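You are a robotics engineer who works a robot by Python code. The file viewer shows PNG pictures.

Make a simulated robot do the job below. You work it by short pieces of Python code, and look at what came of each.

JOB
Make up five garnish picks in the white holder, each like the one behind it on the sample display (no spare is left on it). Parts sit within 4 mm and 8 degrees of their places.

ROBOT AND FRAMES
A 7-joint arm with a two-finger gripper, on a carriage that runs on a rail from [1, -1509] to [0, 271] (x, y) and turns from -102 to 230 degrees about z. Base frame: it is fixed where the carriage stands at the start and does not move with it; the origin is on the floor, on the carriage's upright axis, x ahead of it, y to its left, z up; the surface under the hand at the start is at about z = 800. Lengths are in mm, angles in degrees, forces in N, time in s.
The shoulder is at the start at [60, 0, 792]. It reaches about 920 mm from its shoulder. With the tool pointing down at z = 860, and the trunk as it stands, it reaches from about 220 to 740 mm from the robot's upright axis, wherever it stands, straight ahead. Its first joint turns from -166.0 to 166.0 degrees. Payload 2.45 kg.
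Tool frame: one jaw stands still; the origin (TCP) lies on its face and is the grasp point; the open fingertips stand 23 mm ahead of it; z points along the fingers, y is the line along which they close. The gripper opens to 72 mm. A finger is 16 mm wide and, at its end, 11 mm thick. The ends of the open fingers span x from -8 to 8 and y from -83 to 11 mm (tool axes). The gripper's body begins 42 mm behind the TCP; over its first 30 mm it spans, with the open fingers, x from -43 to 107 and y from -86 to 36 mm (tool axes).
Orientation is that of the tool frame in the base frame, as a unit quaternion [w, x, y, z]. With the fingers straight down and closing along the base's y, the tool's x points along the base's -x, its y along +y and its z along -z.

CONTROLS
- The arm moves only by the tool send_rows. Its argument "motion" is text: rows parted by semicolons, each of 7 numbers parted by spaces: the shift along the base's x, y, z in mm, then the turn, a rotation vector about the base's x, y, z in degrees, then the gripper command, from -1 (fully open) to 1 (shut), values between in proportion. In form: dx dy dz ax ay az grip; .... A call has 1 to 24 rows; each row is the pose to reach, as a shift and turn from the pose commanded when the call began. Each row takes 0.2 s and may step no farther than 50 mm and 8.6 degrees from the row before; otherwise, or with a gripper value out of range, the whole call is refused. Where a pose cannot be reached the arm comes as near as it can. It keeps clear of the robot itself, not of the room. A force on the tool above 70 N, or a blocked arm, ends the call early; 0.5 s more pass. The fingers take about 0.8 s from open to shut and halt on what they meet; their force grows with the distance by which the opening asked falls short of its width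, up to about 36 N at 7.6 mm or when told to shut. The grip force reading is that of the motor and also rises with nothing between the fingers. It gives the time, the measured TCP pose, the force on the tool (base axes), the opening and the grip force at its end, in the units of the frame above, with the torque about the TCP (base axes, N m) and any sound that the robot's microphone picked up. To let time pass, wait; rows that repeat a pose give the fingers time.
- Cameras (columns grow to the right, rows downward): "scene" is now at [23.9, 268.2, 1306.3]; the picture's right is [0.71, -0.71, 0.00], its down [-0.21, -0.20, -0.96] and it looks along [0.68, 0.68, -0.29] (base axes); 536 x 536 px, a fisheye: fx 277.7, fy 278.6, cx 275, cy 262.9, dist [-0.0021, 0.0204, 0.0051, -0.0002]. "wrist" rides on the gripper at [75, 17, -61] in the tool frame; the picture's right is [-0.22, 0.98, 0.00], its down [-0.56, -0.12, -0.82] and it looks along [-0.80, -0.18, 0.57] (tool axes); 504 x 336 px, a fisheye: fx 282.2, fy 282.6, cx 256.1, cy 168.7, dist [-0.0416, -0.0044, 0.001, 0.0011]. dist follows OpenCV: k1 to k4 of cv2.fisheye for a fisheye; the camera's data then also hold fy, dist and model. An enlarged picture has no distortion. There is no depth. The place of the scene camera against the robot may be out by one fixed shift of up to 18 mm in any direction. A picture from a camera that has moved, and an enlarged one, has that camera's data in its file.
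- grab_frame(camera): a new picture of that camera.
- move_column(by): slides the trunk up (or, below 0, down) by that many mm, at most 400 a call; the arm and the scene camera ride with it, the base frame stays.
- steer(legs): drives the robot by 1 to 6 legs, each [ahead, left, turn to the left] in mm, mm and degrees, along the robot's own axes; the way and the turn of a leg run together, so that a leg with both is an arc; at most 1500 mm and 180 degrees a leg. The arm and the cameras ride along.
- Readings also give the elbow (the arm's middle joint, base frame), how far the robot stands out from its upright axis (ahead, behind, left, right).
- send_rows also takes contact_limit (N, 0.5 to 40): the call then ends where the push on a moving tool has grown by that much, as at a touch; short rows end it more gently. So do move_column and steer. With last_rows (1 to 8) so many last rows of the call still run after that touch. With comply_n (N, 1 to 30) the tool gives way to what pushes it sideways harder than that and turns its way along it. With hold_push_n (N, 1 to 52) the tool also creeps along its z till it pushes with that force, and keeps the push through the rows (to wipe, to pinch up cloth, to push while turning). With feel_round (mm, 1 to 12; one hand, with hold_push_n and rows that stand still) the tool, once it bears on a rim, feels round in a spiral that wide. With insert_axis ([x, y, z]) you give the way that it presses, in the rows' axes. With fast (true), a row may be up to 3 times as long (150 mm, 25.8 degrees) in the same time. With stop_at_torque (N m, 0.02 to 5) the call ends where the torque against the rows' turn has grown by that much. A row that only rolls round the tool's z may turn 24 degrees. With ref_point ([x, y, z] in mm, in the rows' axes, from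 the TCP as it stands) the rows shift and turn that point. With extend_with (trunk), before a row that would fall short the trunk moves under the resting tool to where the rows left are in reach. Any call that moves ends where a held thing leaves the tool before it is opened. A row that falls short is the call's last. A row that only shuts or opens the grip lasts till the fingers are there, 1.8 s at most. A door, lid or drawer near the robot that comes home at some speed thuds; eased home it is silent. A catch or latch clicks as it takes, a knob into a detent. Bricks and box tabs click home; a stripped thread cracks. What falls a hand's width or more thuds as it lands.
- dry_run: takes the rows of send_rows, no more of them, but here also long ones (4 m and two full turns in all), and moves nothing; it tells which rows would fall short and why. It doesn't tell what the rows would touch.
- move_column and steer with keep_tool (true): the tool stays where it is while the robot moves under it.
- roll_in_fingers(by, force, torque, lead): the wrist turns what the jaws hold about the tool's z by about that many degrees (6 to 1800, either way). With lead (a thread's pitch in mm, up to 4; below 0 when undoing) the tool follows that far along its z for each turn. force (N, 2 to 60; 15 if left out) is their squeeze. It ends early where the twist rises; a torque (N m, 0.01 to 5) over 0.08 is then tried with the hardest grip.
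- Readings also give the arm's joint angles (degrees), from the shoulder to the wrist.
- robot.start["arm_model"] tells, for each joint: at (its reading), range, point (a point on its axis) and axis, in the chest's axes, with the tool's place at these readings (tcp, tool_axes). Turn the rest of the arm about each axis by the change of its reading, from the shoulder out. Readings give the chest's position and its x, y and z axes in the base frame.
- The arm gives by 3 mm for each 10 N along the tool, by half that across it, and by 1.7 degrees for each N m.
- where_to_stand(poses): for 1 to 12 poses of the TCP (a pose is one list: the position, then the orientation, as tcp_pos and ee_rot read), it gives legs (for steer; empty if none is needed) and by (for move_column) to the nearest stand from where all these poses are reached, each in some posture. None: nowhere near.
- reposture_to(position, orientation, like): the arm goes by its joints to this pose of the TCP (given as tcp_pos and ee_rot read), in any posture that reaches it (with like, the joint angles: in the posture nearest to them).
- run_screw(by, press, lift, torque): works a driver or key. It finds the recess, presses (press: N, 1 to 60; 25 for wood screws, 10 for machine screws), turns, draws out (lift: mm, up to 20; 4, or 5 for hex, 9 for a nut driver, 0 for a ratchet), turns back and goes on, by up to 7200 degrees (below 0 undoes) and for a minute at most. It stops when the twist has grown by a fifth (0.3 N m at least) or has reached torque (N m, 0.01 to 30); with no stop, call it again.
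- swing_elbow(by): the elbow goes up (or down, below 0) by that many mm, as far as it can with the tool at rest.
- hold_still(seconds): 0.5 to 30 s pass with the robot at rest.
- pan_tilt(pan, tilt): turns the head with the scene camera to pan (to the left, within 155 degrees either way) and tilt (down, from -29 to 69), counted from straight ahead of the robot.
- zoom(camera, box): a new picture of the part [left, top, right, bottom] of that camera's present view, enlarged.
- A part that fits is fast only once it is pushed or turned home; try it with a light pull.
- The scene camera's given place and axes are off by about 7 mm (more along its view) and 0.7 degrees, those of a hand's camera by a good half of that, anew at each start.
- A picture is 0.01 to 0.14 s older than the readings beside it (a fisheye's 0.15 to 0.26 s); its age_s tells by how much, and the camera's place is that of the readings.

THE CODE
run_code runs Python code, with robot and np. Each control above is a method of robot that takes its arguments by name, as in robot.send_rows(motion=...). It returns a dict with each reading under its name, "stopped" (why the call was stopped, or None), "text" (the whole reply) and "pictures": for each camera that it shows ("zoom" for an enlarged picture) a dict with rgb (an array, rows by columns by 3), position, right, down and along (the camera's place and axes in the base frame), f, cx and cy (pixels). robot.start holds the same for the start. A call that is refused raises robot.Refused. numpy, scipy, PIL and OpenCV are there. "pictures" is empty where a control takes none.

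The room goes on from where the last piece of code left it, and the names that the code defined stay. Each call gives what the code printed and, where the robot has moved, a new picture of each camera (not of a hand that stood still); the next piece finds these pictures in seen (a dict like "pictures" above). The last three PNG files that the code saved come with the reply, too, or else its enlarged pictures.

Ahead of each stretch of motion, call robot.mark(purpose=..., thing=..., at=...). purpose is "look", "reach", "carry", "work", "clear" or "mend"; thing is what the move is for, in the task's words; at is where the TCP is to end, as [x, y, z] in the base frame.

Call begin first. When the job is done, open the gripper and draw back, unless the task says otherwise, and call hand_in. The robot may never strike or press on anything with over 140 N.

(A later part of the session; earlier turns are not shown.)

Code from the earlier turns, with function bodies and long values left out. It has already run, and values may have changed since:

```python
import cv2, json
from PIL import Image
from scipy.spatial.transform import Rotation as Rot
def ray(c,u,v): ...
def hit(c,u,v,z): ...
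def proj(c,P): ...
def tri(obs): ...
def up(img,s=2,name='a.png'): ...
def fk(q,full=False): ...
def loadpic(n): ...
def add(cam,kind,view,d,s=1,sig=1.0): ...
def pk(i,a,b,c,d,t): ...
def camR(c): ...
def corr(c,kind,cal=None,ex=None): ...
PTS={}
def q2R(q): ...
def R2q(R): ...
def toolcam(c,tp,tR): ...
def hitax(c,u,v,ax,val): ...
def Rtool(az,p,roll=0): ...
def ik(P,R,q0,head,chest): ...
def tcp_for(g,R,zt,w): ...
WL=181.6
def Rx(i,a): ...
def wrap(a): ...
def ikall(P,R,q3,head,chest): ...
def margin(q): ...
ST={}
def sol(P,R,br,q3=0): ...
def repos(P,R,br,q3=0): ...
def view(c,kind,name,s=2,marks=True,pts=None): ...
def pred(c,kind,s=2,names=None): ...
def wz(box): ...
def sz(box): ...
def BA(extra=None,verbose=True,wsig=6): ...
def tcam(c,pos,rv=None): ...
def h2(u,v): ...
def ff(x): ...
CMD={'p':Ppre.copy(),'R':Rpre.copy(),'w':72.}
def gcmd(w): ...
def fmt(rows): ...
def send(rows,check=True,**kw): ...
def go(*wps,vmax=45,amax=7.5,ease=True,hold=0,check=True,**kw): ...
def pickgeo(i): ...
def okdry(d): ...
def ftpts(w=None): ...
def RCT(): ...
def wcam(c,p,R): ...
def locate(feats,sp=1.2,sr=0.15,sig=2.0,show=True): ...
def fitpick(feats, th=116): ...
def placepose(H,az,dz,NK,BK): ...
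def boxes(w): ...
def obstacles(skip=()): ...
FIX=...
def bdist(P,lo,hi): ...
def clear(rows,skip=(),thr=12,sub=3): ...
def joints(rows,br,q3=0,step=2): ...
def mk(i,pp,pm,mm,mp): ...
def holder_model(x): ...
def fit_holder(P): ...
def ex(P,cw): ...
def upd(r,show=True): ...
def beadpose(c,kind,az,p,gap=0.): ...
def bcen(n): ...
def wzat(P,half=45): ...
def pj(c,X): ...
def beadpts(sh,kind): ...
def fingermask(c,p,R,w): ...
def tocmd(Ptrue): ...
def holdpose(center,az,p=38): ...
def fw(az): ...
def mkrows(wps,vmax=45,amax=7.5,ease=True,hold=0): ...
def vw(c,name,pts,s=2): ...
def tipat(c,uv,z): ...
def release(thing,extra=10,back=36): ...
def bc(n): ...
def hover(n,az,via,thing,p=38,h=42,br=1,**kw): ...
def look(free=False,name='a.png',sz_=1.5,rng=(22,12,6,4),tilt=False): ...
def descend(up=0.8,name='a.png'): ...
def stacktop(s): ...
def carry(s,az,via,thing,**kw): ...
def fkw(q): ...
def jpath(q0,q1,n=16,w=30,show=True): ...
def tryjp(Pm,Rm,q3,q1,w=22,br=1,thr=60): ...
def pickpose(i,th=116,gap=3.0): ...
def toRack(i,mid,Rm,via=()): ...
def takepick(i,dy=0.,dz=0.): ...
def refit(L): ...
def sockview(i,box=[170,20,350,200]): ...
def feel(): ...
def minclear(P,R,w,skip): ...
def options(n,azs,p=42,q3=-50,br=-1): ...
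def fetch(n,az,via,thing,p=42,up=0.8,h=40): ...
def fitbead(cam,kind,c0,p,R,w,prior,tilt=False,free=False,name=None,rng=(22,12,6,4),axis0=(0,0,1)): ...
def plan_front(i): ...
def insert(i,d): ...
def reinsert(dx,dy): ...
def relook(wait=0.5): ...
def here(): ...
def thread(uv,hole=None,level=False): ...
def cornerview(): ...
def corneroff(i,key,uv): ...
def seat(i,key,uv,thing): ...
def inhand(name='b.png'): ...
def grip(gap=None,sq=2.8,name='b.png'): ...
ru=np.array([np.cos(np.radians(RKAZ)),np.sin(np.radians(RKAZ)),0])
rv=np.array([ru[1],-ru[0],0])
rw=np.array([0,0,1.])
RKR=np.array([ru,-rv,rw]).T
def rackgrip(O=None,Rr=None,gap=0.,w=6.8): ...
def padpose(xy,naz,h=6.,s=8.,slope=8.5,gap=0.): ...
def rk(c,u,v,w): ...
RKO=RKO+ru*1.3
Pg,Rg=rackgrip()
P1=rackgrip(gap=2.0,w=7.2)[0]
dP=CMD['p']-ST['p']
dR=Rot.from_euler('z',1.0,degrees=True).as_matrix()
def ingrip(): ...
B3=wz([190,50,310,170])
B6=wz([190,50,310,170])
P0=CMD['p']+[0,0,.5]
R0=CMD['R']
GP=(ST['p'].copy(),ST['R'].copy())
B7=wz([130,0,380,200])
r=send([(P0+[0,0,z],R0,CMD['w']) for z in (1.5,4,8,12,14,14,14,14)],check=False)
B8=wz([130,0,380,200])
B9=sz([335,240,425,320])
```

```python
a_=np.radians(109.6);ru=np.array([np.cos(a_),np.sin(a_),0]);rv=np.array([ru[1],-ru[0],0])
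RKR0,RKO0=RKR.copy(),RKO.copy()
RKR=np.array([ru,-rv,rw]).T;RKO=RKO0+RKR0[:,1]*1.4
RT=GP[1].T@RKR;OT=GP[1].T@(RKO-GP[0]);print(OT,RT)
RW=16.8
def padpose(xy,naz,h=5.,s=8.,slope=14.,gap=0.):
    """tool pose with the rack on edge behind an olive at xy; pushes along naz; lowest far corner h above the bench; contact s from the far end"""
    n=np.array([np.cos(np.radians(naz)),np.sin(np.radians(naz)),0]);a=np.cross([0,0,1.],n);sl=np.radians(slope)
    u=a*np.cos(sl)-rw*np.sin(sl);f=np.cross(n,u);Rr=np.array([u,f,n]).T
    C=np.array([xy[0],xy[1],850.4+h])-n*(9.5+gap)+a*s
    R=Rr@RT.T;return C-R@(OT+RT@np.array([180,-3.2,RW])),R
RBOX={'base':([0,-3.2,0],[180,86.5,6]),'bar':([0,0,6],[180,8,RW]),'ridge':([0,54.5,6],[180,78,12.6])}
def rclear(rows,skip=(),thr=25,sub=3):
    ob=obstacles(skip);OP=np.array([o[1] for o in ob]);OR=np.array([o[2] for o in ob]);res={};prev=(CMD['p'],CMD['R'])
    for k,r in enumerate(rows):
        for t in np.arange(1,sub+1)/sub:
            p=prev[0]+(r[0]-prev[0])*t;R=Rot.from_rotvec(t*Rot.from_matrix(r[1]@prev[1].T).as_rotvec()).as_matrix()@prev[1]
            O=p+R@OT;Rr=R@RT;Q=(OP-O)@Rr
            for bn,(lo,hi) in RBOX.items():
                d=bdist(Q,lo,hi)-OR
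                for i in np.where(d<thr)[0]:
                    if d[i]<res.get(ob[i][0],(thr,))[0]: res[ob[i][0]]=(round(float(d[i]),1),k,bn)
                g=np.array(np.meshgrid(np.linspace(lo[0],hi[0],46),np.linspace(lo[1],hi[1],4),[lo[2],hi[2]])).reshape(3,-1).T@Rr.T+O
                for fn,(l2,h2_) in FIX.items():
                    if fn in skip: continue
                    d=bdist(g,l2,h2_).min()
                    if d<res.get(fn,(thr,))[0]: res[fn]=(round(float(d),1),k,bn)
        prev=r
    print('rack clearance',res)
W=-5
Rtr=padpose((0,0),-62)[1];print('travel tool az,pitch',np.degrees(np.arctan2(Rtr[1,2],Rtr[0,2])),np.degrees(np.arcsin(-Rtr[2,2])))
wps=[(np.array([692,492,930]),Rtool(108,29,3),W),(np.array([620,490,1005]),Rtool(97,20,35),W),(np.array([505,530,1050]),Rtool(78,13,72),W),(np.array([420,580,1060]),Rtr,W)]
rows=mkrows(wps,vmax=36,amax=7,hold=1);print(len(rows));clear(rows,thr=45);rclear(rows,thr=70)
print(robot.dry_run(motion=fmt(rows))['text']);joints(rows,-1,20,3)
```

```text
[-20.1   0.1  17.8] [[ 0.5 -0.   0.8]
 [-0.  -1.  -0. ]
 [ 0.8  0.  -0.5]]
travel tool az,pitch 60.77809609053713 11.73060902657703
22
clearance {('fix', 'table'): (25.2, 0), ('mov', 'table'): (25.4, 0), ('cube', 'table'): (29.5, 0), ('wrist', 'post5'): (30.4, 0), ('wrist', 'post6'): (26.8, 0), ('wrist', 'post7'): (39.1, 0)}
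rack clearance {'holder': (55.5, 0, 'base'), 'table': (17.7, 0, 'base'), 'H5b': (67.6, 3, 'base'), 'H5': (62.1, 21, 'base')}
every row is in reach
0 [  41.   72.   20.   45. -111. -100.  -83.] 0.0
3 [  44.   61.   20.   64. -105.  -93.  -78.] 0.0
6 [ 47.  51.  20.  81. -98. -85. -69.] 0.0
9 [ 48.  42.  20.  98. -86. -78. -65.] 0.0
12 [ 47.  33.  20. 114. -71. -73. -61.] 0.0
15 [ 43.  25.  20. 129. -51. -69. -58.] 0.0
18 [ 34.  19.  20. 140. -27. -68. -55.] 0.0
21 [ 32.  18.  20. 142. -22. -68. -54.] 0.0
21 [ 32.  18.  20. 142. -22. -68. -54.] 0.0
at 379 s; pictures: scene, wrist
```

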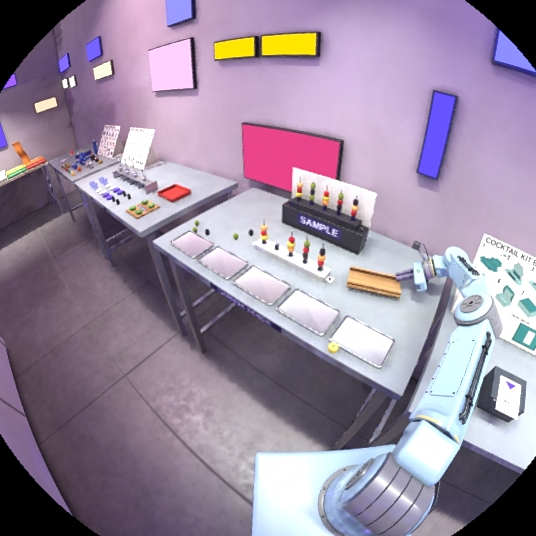

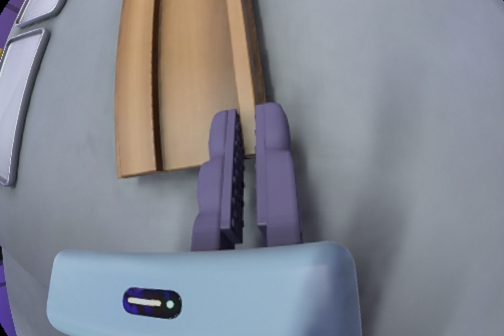

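```python
wps=[(np.array([694,492,932]),Rtool(108,29,3),W),(np.array([635,500,1015]),Rtool(97,20,35),W),(np.array([550,550,1072]),Rtool(78,13,72),W),(np.array([490,600,1090]),Rtr,W)]
rows=mkrows(wps,vmax=36,amax=7,hold=1);print(len(rows));clear(rows,thr=45);rclear(rows,thr=90)
robot.mark(purpose='carry',thing='empty pick rack, as a paddle for the far olives',at=padpose((547,1111),-88,h=45,gap=12)[0].tolist())
r=send(rows);print(r['ft_torque'])
B10=wz([130,0,380,200]);Image.fromarray(np.hstack([B8['rgb'],B10['rgb']])).save('a.png')
```

```text
22
clearance {('fix', 'table'): (25.3, 0), ('mov', 'table'): (25.4, 0), ('cube', 'table'): (29.6, 0), ('wrist', 'post5'): (30.5, 0), ('wrist', 'post6'): (26.7, 0), ('wrist', 'post7'): (38.9, 0)}
rack clearance {'H5': (65.8, 5, 'base'), 'H5b': (66.7, 3, 'base'), 'holder': (55.8, 0, 'base'), 'table': (17.8, 0, 'base'), 'disp': (79.4, 11, 'bar')}
t 383.1 p [ 489.5  599.5 1089.9] az -63.0 pitch 159.3 yt -75.8 F [-0.6, -0.1, -0.2] w 7.9 gf 35.9 q [64, 34, 62, 127, -25, -39, -79]
[-0.07, 0.07, -0.03]
at 383 s; pictures: scene, wrist, a.png
```

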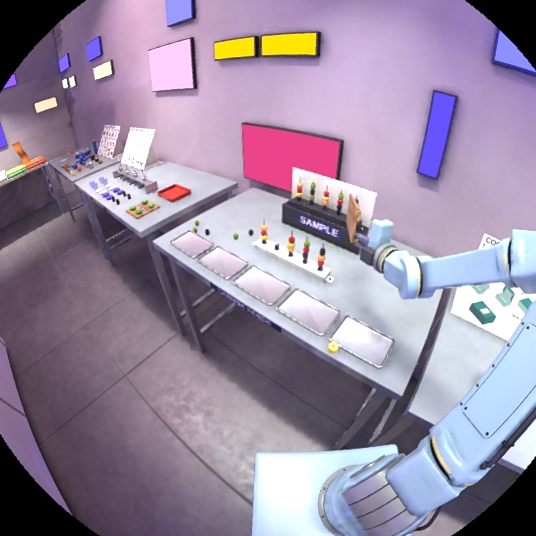

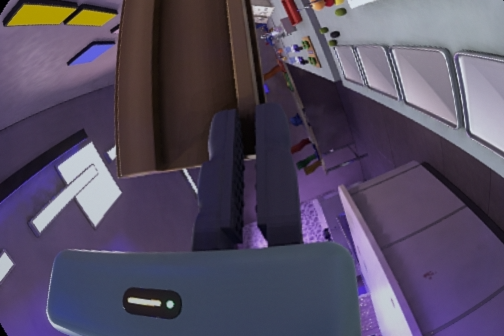

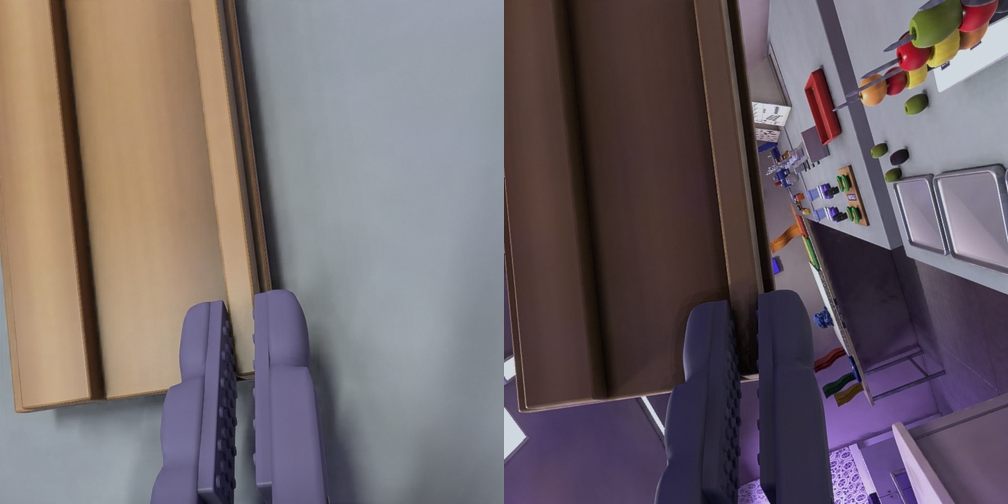

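```python
print(ST['r']['elbow'])
r=upd(robot.steer(legs=[[0,0,32.5]]));print(r['robot x, y, heading'],r['elbow'])
r=upd(robot.move_column(by=-65));print(r['robot x, y, heading'],r['elbow'],r['chest position'])
CMD.update(p=ST['p'].copy(),R=ST['R'].copy())
print(ST['R'][:,2])
```

```text
[276.3, 226.8, 1335.3]
t 385.2 p [ 228.5  813.6 1090.2] az -29.9 pitch 159.6 yt -76.0 F [0.4, -0.5, -0.4] w 7.9 gf 35.9 q [64, 34, 62, 127, -25, -39, -79]
[-2.9, 269.7, 70.5] [252.9, 386.4, 1337.1]
t 386.6 p [ 228.   814.4 1025.4] az -29.9 pitch 159.6 yt -76.0 F [-0.2, 0.4, -1.6] w 7.9 gf 35.9 q [64, 34, 62, 127, -25, -39, -79]
[-2.9, 269.7, 70.6] [251.6, 387.0, 1270.2] [-1.0, 266.3, 943.6]
[-0.1  1.  -0.2]
at 387 s; pictures: scene, wrist
```

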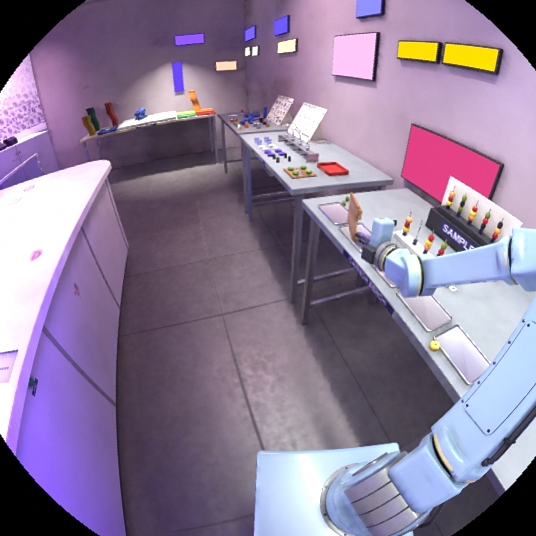

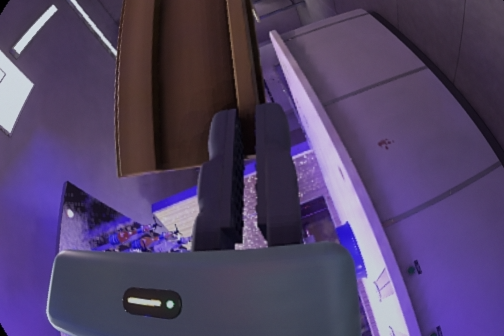

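```python
SHD=np.array([-1.5,268,943.5])+60*np.array([np.cos(np.radians(70.6)),np.sin(np.radians(70.6)),0])
def wd(P,R): return np.linalg.norm(P-WL*R[:,2]-SHD)
def maxnaz(xy,D=725,**k):
    best=None
    for naz in np.arange(-30,-125,-.25):
        if wd(*padpose(xy,naz,**k))<=D: best=naz
        elif best is not None: break
    return best
def pushpath(xy,goal,D=725,step=8,lim=-106,**k):
    xy=np.array(xy,float);out=[]
    for i in range(60):
        m=maxnaz(xy,D,**k);d=np.array(goal)-xy
        if d[1]>-2: break
        want=np.degrees(np.arctan2(-min(-d[1],45),d[0])) if abs(d[0])>.01 else -90
        naz=max(m,want,lim);out.append((xy.copy(),naz));xy=xy+step*np.array([np.cos(np.radians(naz)),np.sin(np.radians(naz))])
    return out+[(xy.copy(),naz)]
for nm,xy,goal,k in (('G2',(547,1111),(512,945),dict(s=7)),('K4',(496,1225),(510,985),dict(s=8)),('G3',(474,1280),(510,1025),dict(s=6,slope=12,h=9))):
    for D in (725,729):
        pp=pushpath(xy,goal,D,**k);print(nm,D,[(int(p[0]),int(p[1]),int(n)) for p,n in pp[::3]+pp[-1:]])
Ph,Rh=padpose((547,1111),-86,h=40,gap=12,s=7);print(Ph,wd(Ph,Rh))
rows=mkrows([(np.array([300,1000,990]),padpose((0,0),-62)[1],W),(Ph,Rh,W)],vmax=40,amax=7,hold=2);print(len(rows));clear(rows,thr=50);rclear(rows,thr=70)
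print(robot.dry_run(motion=fmt(rows))['text']);joints(rows,-1,50,3)
for naz in (-88,-90,-92,-94,-96):
    P,R=padpose((547,1111),naz,s=7);print(naz,wd(P,R).round(1),robot.dry_run(motion=fmt(rows+[(P,R,W)]))['text'][:150])
```

```text
G2 725 [(547, 1111, -90), (546, 1087, -95), (543, 1063, -99), (538, 1039, -104), (532, 1016, -106), (525, 993, -106), (519, 970, -105), (512, 947, -105), (510, 939, -105)]
G2 729 [(547, 1111, -91), (545, 1087, -96), (542, 1063, -100), (537, 1039, -105), (531, 1016, -106), (524, 993, -105), (518, 970, -104), (512, 947, -104), (510, 939, -104)]
K4 725 [(496, 1225, -68), (504, 1202, -73), (510, 1179, -78), (514, 1155, -83), (516, 1131, -88), (516, 1107, -93), (514, 1083, -95), (512, 1059, -93), (511, 1035, -91), (510, 1011, -91), (510, 987, -91), (509, 979, -91)]
K4 729 [(496, 1225, -69), (503, 1202, -74), (509, 1179, -79), (513, 1155, -84), (514, 1131, -89), (514, 1107, -93), (512, 1083, -93), (511, 1059, -91), (510, 1035, -91), (510, 1011, -90), (510, 987, -90), (509, 979, -90)]
G3 725 [(474, 1280, -50), (488, 1260, -57), (500, 1240, -63), (510, 1218, -69), (518, 1195, -74), (523, 1172, -79), (527, 1148, -84), (529, 1124, -89), (528, 1100, -93), (526, 1076, -98), (522, 1053, -102), (516, 1029, -106), (514, 1022, -106)]
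G3 729 [(474, 1280, -51), (487, 1260, -59), (499, 1239, -65), (508, 1217, -71), (515, 1194, -76), (520, 1170, -81), (523, 1146, -86), (524, 1123, -90), (523, 1099, -95), (521, 1075, -99), (516, 1051, -103), (510, 1028, -103), (508, 1020, -103)]
[ 375.5 1110.8  938.1] 713.5534656517622
14
clearance {('cam', 'rimN3'): (42.0, 11), ('cam', 'rimL3'): (38.3, 11), ('cam', 'table'): (41.8, 11), ('cam', 'rimL2'): (49.0, 10), ('cam', 'rimF2'): (49.0, 10), ('block', 'rimL3'): (49.1, 13)}
rack clearance {'rimR3': (52.2, 13, 'base'), 'rimF3': (52.2, 13, 'base'), 'rimR4': (49.6, 13, 'base'), 'rimN4': (49.7, 13, 'base'), 'G2': (28.5, 13, 'bar'), 'table': (40.0, 11, 'base'), 'K3': (69.8, 11, 'bar')}
every row is in reach
0 [ 54.  29.  50. 125. -25. -44. -70.] 0.0
3 [  42.   41.   50.  111.   15.  -44. -104.] 0.0
6 [  29.   55.   50.   87.   46.  -55. -128.] 0.0
9 [  16.   71.   50.   52.   59.  -61. -144.] 0.0
12 [  11.   76.   50.   38.   62.  -59. -151.] 0.0
13 [  11.   76.   50.   38.   62.  -59. -151.] 0.0
-88 711.0 every row is in reach
-90 720.6 every row is in reach
-92 730.5 every row is in reach
-94 740.6 would fall short: row 15 (row 15: the arm is stretched; short by 8.0 mm and 2.0 degrees; no clear posture reaches the last pose from here; with extend
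-96 751.0 would fall short: row 15 (row 15: the arm is stretched; short by 15.0 mm and 4.0 degrees; no clear posture reaches the last pose from here; with exten
at 387 s; pictures: scene, wrist
```

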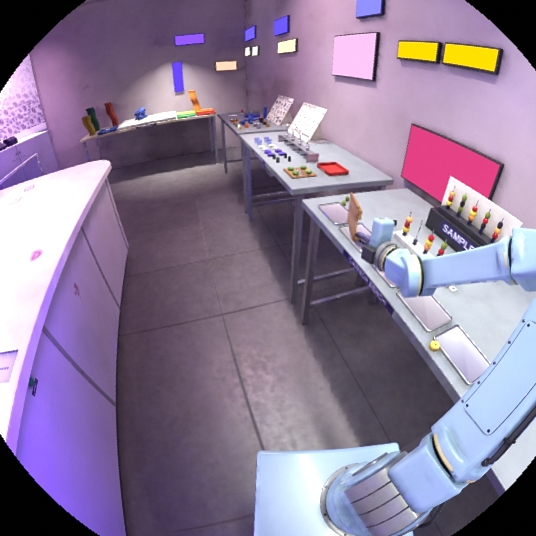

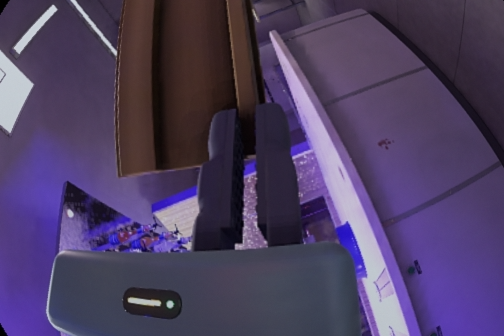

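```python
def padpose(xy,naz,h=4.,s=8.,slope=14.,gap=0.,lean=5.):
    n=np.array([np.cos(np.radians(naz)),np.sin(np.radians(naz)),0]);a=np.cross([0,0,1.],n);sl=np.radians(slope);l=np.radians(lean)
    u=a*np.cos(sl)-rw*np.sin(sl);Rr=np.array([u,np.cross(n,u),n]).T
    Rr=Rot.from_rotvec(-a*l).as_matrix()@Rr
    assert lean<=0 or Rr[2,2]>0
    R=Rr@RT.T;C=np.array([xy[0],xy[1],850.4+h])-n*(9.5+gap)+a*s
    P=C-R@(OT+RT@np.array([180,0,RW]))
    P[2]+=850.4+h-min((P+R@(OT+RT@np.array([180,-3.2,w])))[2] for w in (0,6))
    return P,R
Ph,Rh=padpose((547,1111),-88,h=34,gap=11,s=7);print(Ph,wd(Ph,Rh))
rows=mkrows([(np.array([300,1000,995]),padpose((0,0),-62)[1],W),(Ph,Rh,W)],vmax=38,amax=7,hold=3);print(len(rows));clear(rows,thr=50);rclear(rows,thr=70)
robot.mark(purpose='carry',thing='rack, to behind the nearest far green olive',at=Ph.tolist())
r=send(rows);print(r['elbow'])
def rpts(p=None,R=None):
    p=ST['p'] if p is None else p;R=ST['R'] if R is None else R
    return {k:p+R@(OT+RT@np.array(v)) for k,v in dict(lip=[180,-3.2,6],lipb=[180,-3.2,0],bar0=[180,0,RW],bar1=[180,8,RW],top=[180,86.5,6],topb=[180,86.5,0],ntop=[0,86.5,6],rid0=[180,54.5,12.6],rid1=[180,78,12.6]).items()}
def spix(P):
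    c=corr(robot.grab_frame(camera='scene')['pictures']['scene'],'s');return proj(c,P)
def sshot(P,half=45,name='a.png',pts=(),s=2):
    u,v=spix(P);a=sz([int(u-half),int(v-half),int(u+half),int(v+half)]);c=corr(a,'s');im=cv2.resize(np.ascontiguousarray(a['rgb']),None,fx=s,fy=s,interpolation=cv2.INTER_CUBIC);o={}
    for k,Q in dict(pts).items():
        x,y=(proj(c,Q)+.5)*s-.5;o[k]=(int(round(x)),int(round(y)));cv2.circle(im,o[k],2,(0,255,255),-1)
    Image.fromarray(im).save(name);print(o);return a
S1=sshot([520,1130,880],pts={**rpts(),**{k:PTS[k]*[1,1,0]+[0,0,875.8] for k in ('G2','K3','K4','G3','G4')},'C':PTS['C_mp']})
print({k:v.round(1).tolist() for k,v in rpts().items()})
```

```text
[ 374.7 1119.7  934.3] 729.1297255290535
16
clearance {('cam', 'rimL3'): (40.7, 15), ('cam', 'table'): (48.1, 15), ('block', 'rimL3'): (49.2, 15)}
rack clearance {'rimR3': (48.1, 12, 'base'), 'rimF3': (48.1, 12, 'base'), 'rimR4': (43.8, 12, 'base'), 'rimN4': (44.2, 15, 'base'), 'G2': (24.4, 15, 'bar'), 'table': (34.0, 12, 'base'), 'K3': (67.3, 15, 'bar'), 'rimL4': (69.6, 12, 'base')}
t 389.8 p [ 373.6 1120.8  934.7] az -69.5 pitch 131.7 yt -75.0 F [0.0, 0.0, -1.4] w 7.9 gf 36.0 q [0, 76, 15, 26, 98, -49, -164] mean force: [0.06, -0.15, -1.34]
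[145.0, 704.7, 1005.7]
{'lip': (543, 540), 'lipb': (533, 534), 'bar0': (564, 542), 'bar1': (572, 523), 'top': (636, 316), 'topb': (625, 311), 'ntop': (257, 265), 'rid0': (613, 404), 'rid1': (639, 344), 'G2': (578, 600), 'K3': (752, 615), 'K4': (305, 487), 'G3': (188, 435), 'G4': (227, 386), 'C': (744, 739)}
{'lip': [550.8, 1143.5, 884.6], 'lipb': [550.6, 1149.5, 884.1], 'bar0': [552.0, 1133.1, 888.7], 'bar1': [553.9, 1133.8, 896.4], 'top': [572.6, 1152.0, 971.2], 'topb': [572.4, 1158.0, 970.7], 'ntop': [398.1, 1149.5, 1015.3], 'rid0': [565.1, 1142.4, 940.9], 'rid1': [570.8, 1144.6, 963.6]}
at 390 s; pictures: scene, wrist, a.png
```

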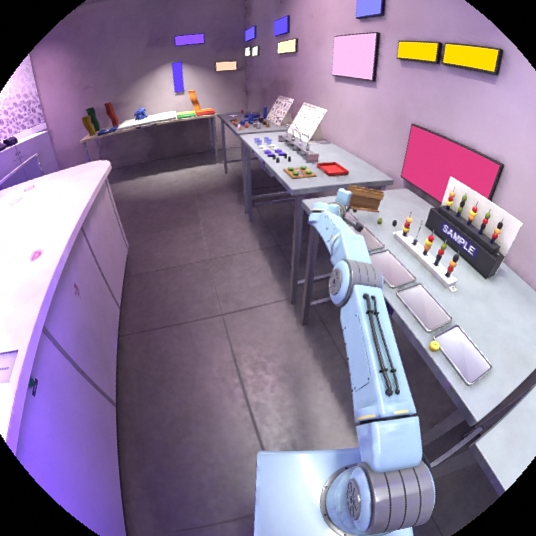

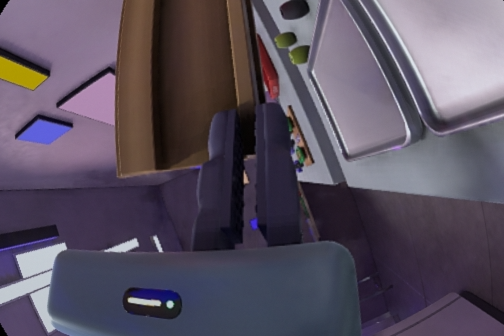

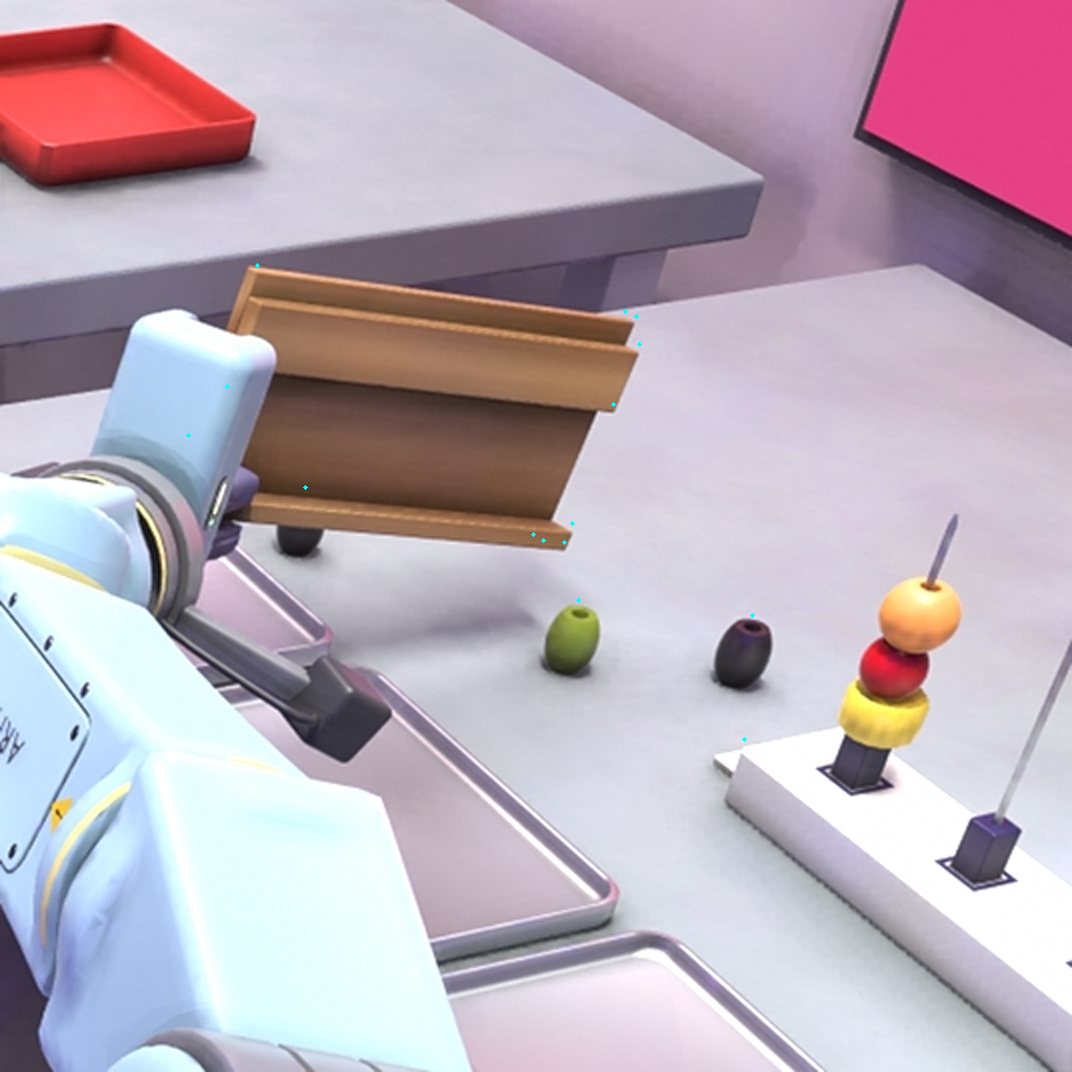

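```python
K=dict(s=8,h=4)
pp=pushpath((547,1111),(512,945),726,**K);print([(int(p[0]),int(p[1]),int(n)) for p,n in pp])
n0=pp[0][1]
rows=[padpose(pp[0][0],n0+2,s=8,h=h,gap=g)+(W,) for h,g in ((28,11),(19,10),(11,9),(6,8),(4,5))]+[padpose(p,n,**K)+(W,) for p,n in pp[:5]]
rows+=[rows[-1]]*2
print([round(wd(r[0],r[1])) for r in rows]);clear(rows,thr=30);rclear(rows,thr=30)
allrows=rows[:-2]+[padpose(p,n,**K)+(W,) for p,n in pp[5::2]]
print(robot.dry_run(motion=fmt(allrows))['text'])
robot.mark(purpose='work',thing='far green olive, pushed into reach with the rack',at=allrows[-1][0].tolist())
r=send(rows,contact_limit=3)
def olv(xy): return np.array([xy[0],xy[1],875.8])
S2=sshot([520,1080,880],pts={**{k:v for k,v in rpts().items() if k in('bar0','bar1','top')},'G2':olv(pp[4][0]),'K3':olv(PTS['K3']),'C':PTS['C_mp']},half=45)
print(rpts()['lipb'],rpts()['bar0'])
```

```text
[(547, 1111, -89), (547, 1103, -91), (546, 1095, -92), (546, 1087, -94), (546, 1079, -95), (545, 1071, -97), (544, 1063, -98), (543, 1055, -100), (541, 1047, -101), (540, 1039, -103), (538, 1031, -104), (536, 1023, -105), (534, 1016, -106), (531, 1008, -106), (529, 1000, -106), (527, 993, -106), (525, 985, -106), (523, 977, -106), (520, 970, -106), (518, 962, -106), (516, 954, -106), (514, 947, -106), (512, 939, -106)]
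[727, 726, 724, 723, 721, 725, 725, 725, 725, 725, 725, 725]
clearance {('cam', 'rimL3'): (9.7, 9), ('block', 'rimL3'): (20.1, 4), ('cam', 'table'): (18.1, 11), ('cam', 'rimN3'): (17.6, 9), ('fix', 'rimF3'): (23.9, 5), ('fix', 'rimN4'): (25.6, 5), ('brk', 'rimL3'): (27.0, 6), ('block', 'table'): (28.3, 11), ('ring', 'table'): (29.8, 8)}
rack clearance {'G2': (-9.5, 7, 'bar'), 'table': (4.0, 4, 'base'), 'rimR4': (15.0, 4, 'base'), 'rimN4': (15.0, 4, 'base'), 'rimR3': (15.6, 8, 'base'), 'rimF3': (15.6, 8, 'base')}
every row is in reach
t 392.9 p [ 376.8 1097.8  905. ] az -76.0 pitch 129.9 yt -75.0 F [-0.4, 0.4, -0.5] w 7.9 gf 35.9 q [0, 76, 12, 32, 98, -57, -152] mean force: [-0.49, -0.05, -0.86]
{'bar0': (544, 601), 'bar1': (553, 583), 'top': (627, 381), 'G2': (549, 578), 'K3': (671, 552), 'C': (663, 674)}
[ 556.  1103.8  854.5] [ 555.3 1087.4  859.1]
at 393 s; pictures: scene, wrist, a.png
```

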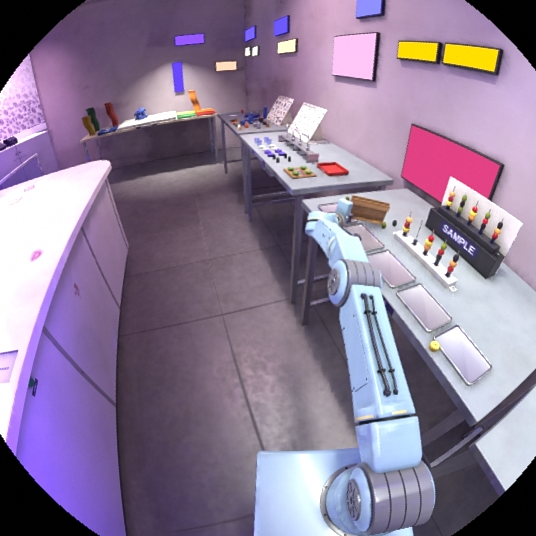

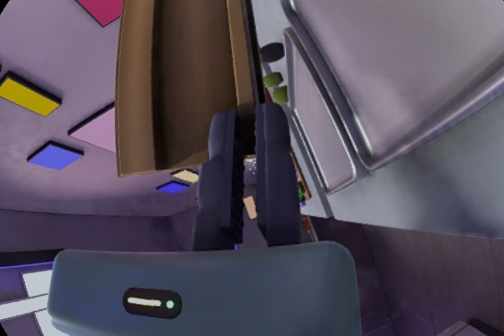

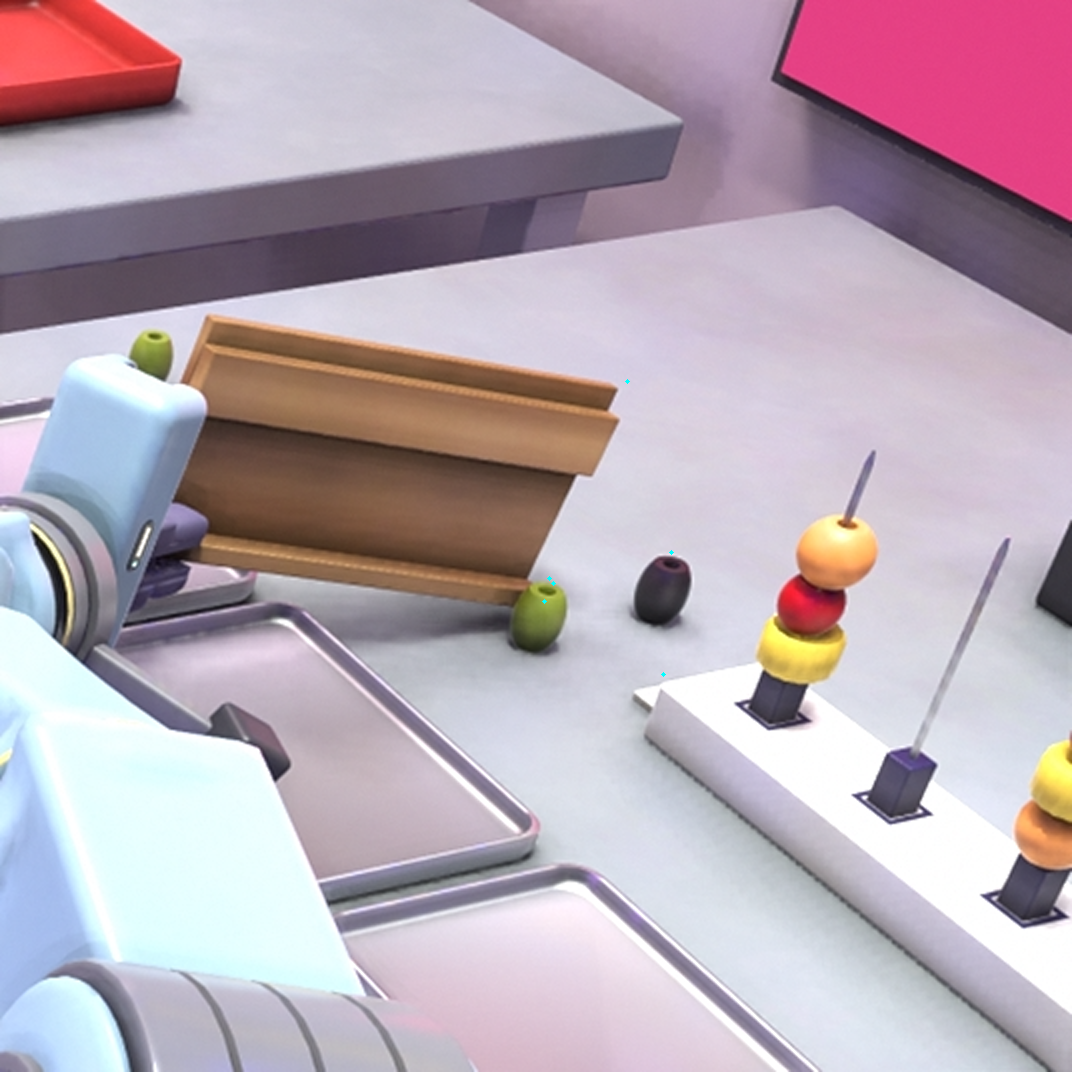

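```python
def sloc(a,uv,z=875.8,off=(1,11)): return hit(corr(a,'s'),*h2(uv[0]-off[0],uv[1]-off[1]),z)
print(sloc(S2,(547,590)))
FIX['holder']=([545,711,840],[595,1011,874.3]);FIX['tab']=([556,1010,840],[584,1034,856])
K=dict(s=7,h=4.5)
pp=pushpath(pp[4][0],(507,945),728,step=9,lim=-110,**K);print([(int(p[0]),int(p[1]),int(n)) for p,n in pp])
rows=[padpose(p,n,**K)+(W,) for p,n in pp[1:]]
clear(rows,thr=25);rclear(rows,thr=25);print(robot.dry_run(motion=fmt(rows))['text'])
```

```text
[ 544.7 1078.9  875.8]
[(546, 1079, -96), (545, 1070, -97), (543, 1061, -99), (542, 1052, -101), (540, 1043, -102), (538, 1034, -104), (536, 1025, -105), (534, 1017, -107), (531, 1008, -109), (528, 1000, -110), (525, 991, -110), (522, 983, -110), (519, 974, -110), (516, 966, -110), (513, 957, -110), (509, 949, -110), (506, 940, -110)]
clearance {('block', 'rimL3'): (23.6, 0), ('cam', 'table'): (18.2, 0), ('cam', 'rimL3'): (8.4, 4), ('cam', 'rimN3'): (9.0, 4), ('cam', 'rimL2'): (20.1, 7), ('cam', 'rimF2'): (20.1, 7)}
rack clearance {'G2': (-1.1, 0, 'base'), 'table': (4.2, 0, 'base'), 'rimR3': (8.8, 15, 'base'), 'rimF3': (16.8, 0, 'base'), 'tab': (9.4, 7, 'base'), 'holder': (3.0, 9, 'bar'), 'H1b': (5.4, 12, 'base'), 'H1': (15.9, 12, 'base'), 'rimN3': (12.7, 15, 'bar')}
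every row is in reach
at 393 s; pictures: scene, wrist
```

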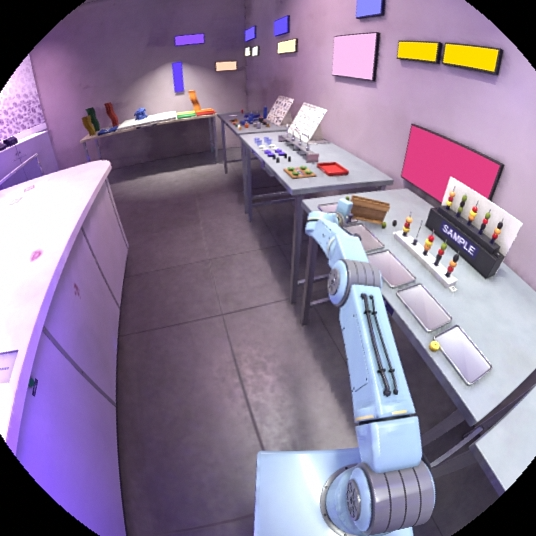

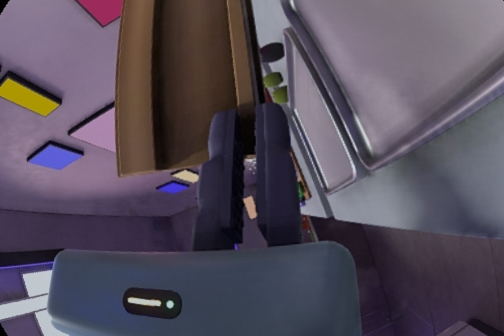

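```python
r=send(rows[:7]+[rows[6]]*2,contact_limit=2.5)
S2=sshot([530,1010,890],pts={**{k:v for k,v in rpts().items() if k in('bar0','bar1','top')},'G2':olv(pp[7][0]),'K3':olv(PTS['K3']),'C':PTS['C_mp']},half=45)
print(rpts()['lipb'],rpts()['bar0'],rpts()['top'],pp[7])
```

```text
t 394.9 p [ 370.7 1071.8  903.6] az -88.5 pitch 130.7 yt -75.1 F [0.3, 0.0, -0.1] w 7.9 gf 36.0 q [-2, 77, 13, 28, 106, -74, -147] mean force: [-0.32, -0.4, -0.72]
{'bar0': (461, 622), 'bar1': (471, 604), 'top': (564, 407), 'G2': (466, 595), 'K3': (509, 485), 'C': (501, 602)}
[ 547.2 1039.7  853.3] [ 543.  1023.7  857.9] [ 568.6 1034.9  940.5] (array([ 534.1, 1017.3]), np.float64(-107.5))
at 395 s; pictures: scene, wrist, a.png
```

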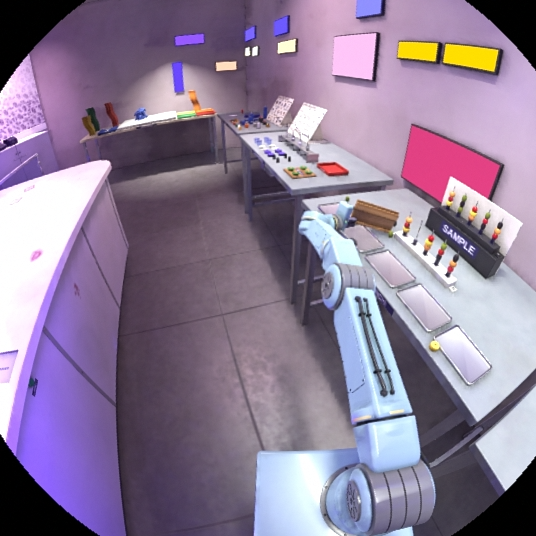

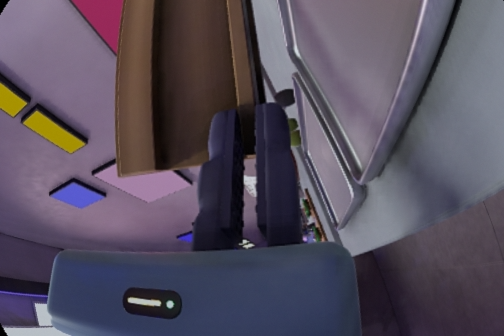

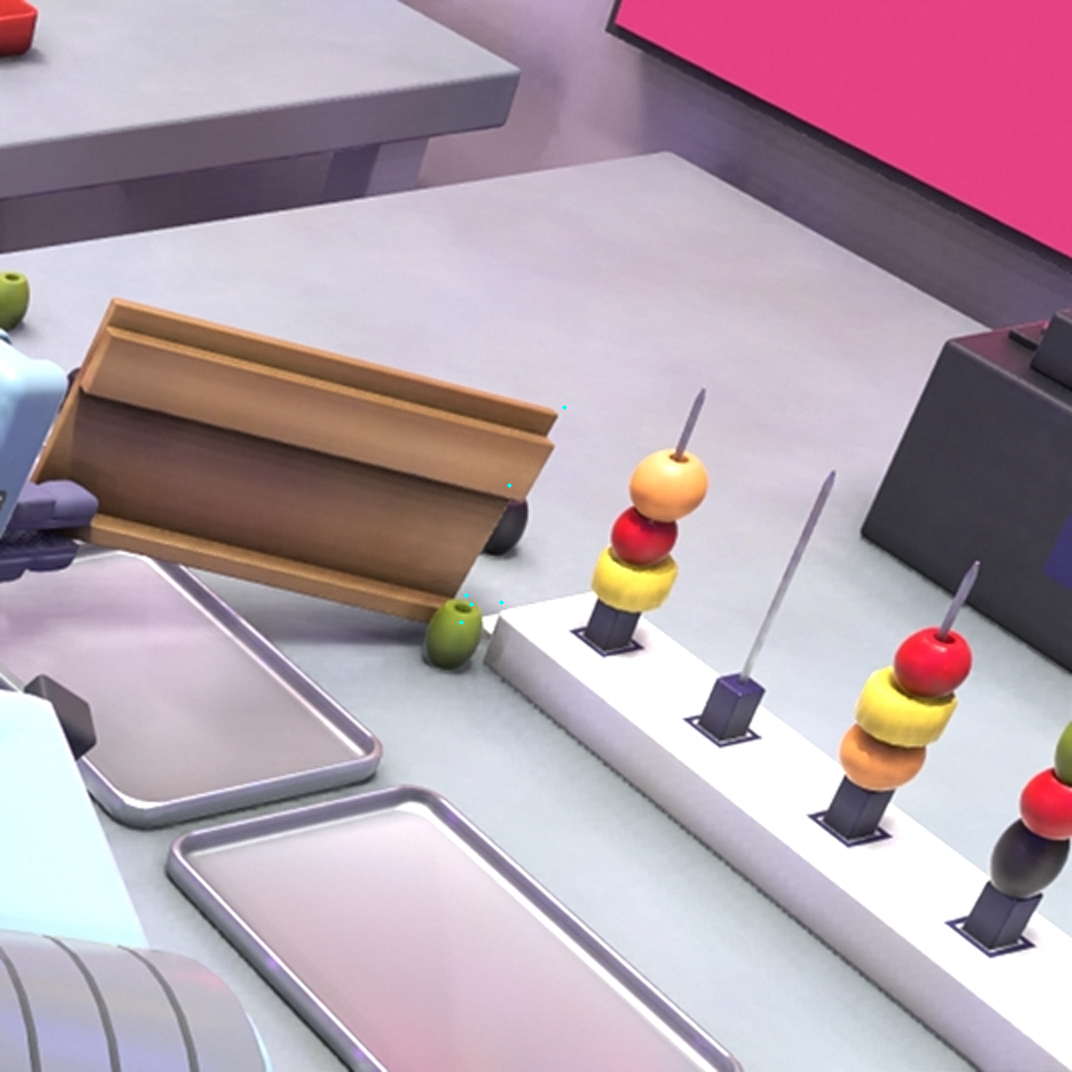

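```python
r=send(rows[7:15]+[rows[14]],contact_limit=2.5)
g2=pp[15][0].copy();nz=pp[15][1];print(g2)
PTS['G2'][:2]=g2
k4=np.array([495.7,1225.]);KK=dict(s=8,h=4.5)
nk=maxnaz(k4,726,s=8,h=34,gap=10);print(nk)
Ph,Rh=padpose(k4,nk,h=34,gap=10,s=8)
wps=[padpose(g2,nz,s=2,h=9,gap=4)+(W,),padpose(g2,nz+4,s=-12,h=42,gap=10)+(W,),padpose((495,1080),-88,h=52)+(W,),padpose((495,1190),-70,h=46)+(W,),(Ph,Rh,W)]
rows2=mkrows(wps,vmax=30,amax=6,hold=3);print(len(rows2));clear(rows2,thr=25);rclear(rows2,thr=25);print(robot.dry_run(motion=fmt(rows2))['text'])
S2=sshot([510,990,890],pts={**{k:v for k,v in rpts().items() if k in('bar0','bar1','top')},'G2':olv(g2),'K3':olv(PTS['K3']),'C':PTS['C_mp']},half=45)
```

```text
t 398.1 p [ 351.3 1010.3  904.9] az -91.2 pitch 131.0 yt -75.1 F [-0.8, 0.3, -1.2] w 7.9 gf 36.2 q [-2, 63, 9, 61, 104, -77, -125]
[510.  949.4]
-64.0
15
clearance {('cam', 'table'): (22.3, 0)}
rack clearance {'G2': (1.6, 0, 'bar'), 'H1': (23.0, 0, 'base'), 'H1b': (12.9, 0, 'base'), 'holder': (18.1, 0, 'base'), 'table': (6.5, 0, 'base'), 'rimR3': (11.2, 0, 'base'), 'rimN3': (20.3, 0, 'bar'), 'K4': (18.3, 9, 'base'), 'G3': (24.4, 11, 'base')}
every row is in reach
{'bar0': (549, 684), 'bar1': (560, 665), 'top': (665, 460), 'G2': (546, 660), 'K3': (523, 440), 'C': (515, 558)}
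at 398 s; pictures: scene, wrist, a.png
```

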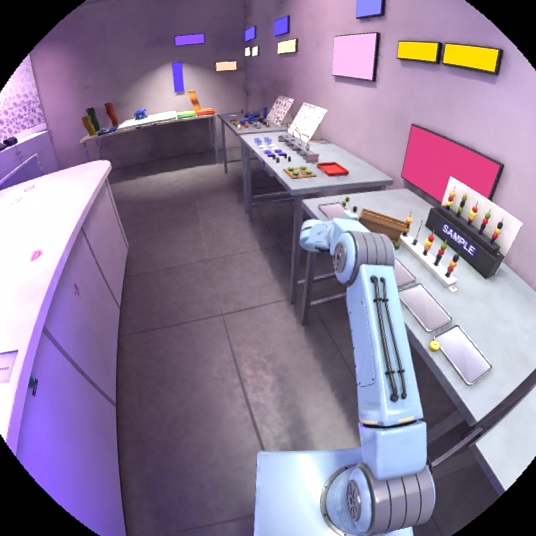

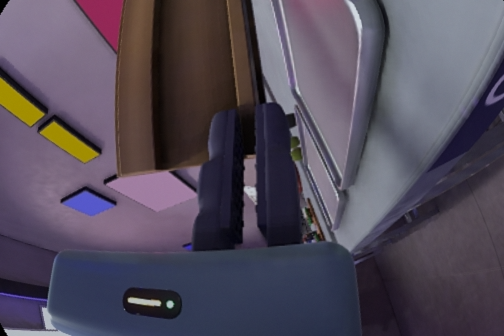

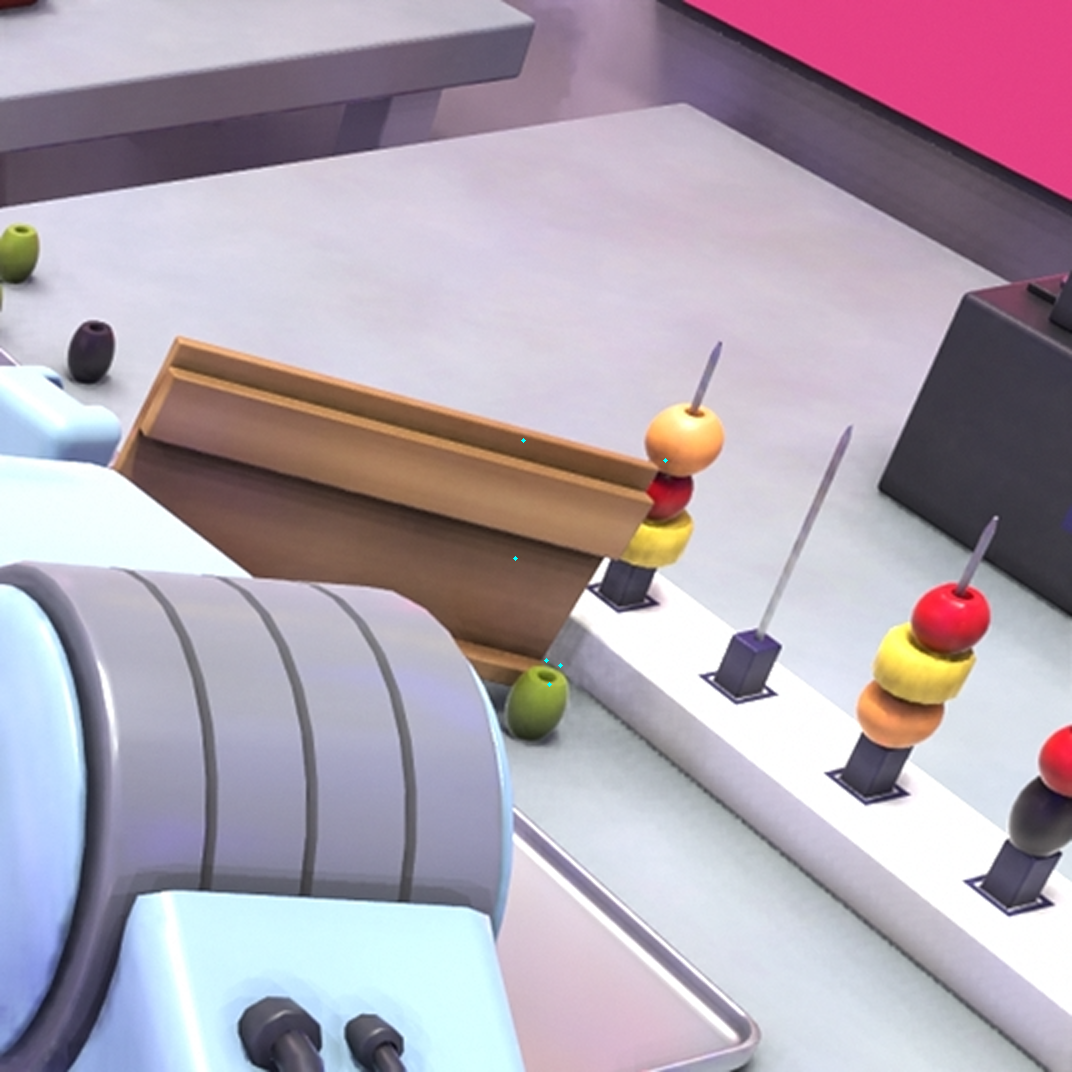

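```python
print(sloc(S2,(547,676)))
robot.mark(purpose='carry',thing='rack, to behind the far black olive',at=Ph.tolist())
r=send(rows2)
S3=sshot([480,1230,880],pts={**{k:v for k,v in rpts().items() if k in('bar0','bar1','top','rid0')},**{k:olv(PTS[k]) for k in ('K4','G3','G4','K3')}},half=45)
print({k:v.round(1).tolist() for k,v in rpts().items()})
```

```text
[507.7 946.7 875.8]
t 401.1 p [ 335.4 1160.8  933.9] az -45.6 pitch 131.7 yt -74.9 F [0.4, -0.2, -0.9] w 7.9 gf 35.8 q [3, 74, 18, 32, 82, -22, -171] mean force: [0.16, 0.09, -1.05]
{'bar0': (512, 547), 'bar1': (517, 527), 'top': (544, 318), 'rid0': (538, 406), 'K4': (538, 595), 'G3': (415, 540), 'G4': (456, 490), 'K3': (1005, 729)}
{'lip': [488.1, 1253.5, 883.6], 'lipb': [485.4, 1258.9, 883.1], 'bar0': [493.4, 1244.5, 887.7], 'bar1': [494.8, 1246.0, 895.4], 'top': [504.6, 1270.2, 970.2], 'topb': [501.9, 1275.6, 969.7], 'ntop': [346.2, 1197.0, 1014.5], 'rid0': [501.6, 1258.3, 939.9], 'rid1': [505.9, 1262.7, 962.6]}
at 401 s; pictures: scene, wrist, a.png
```

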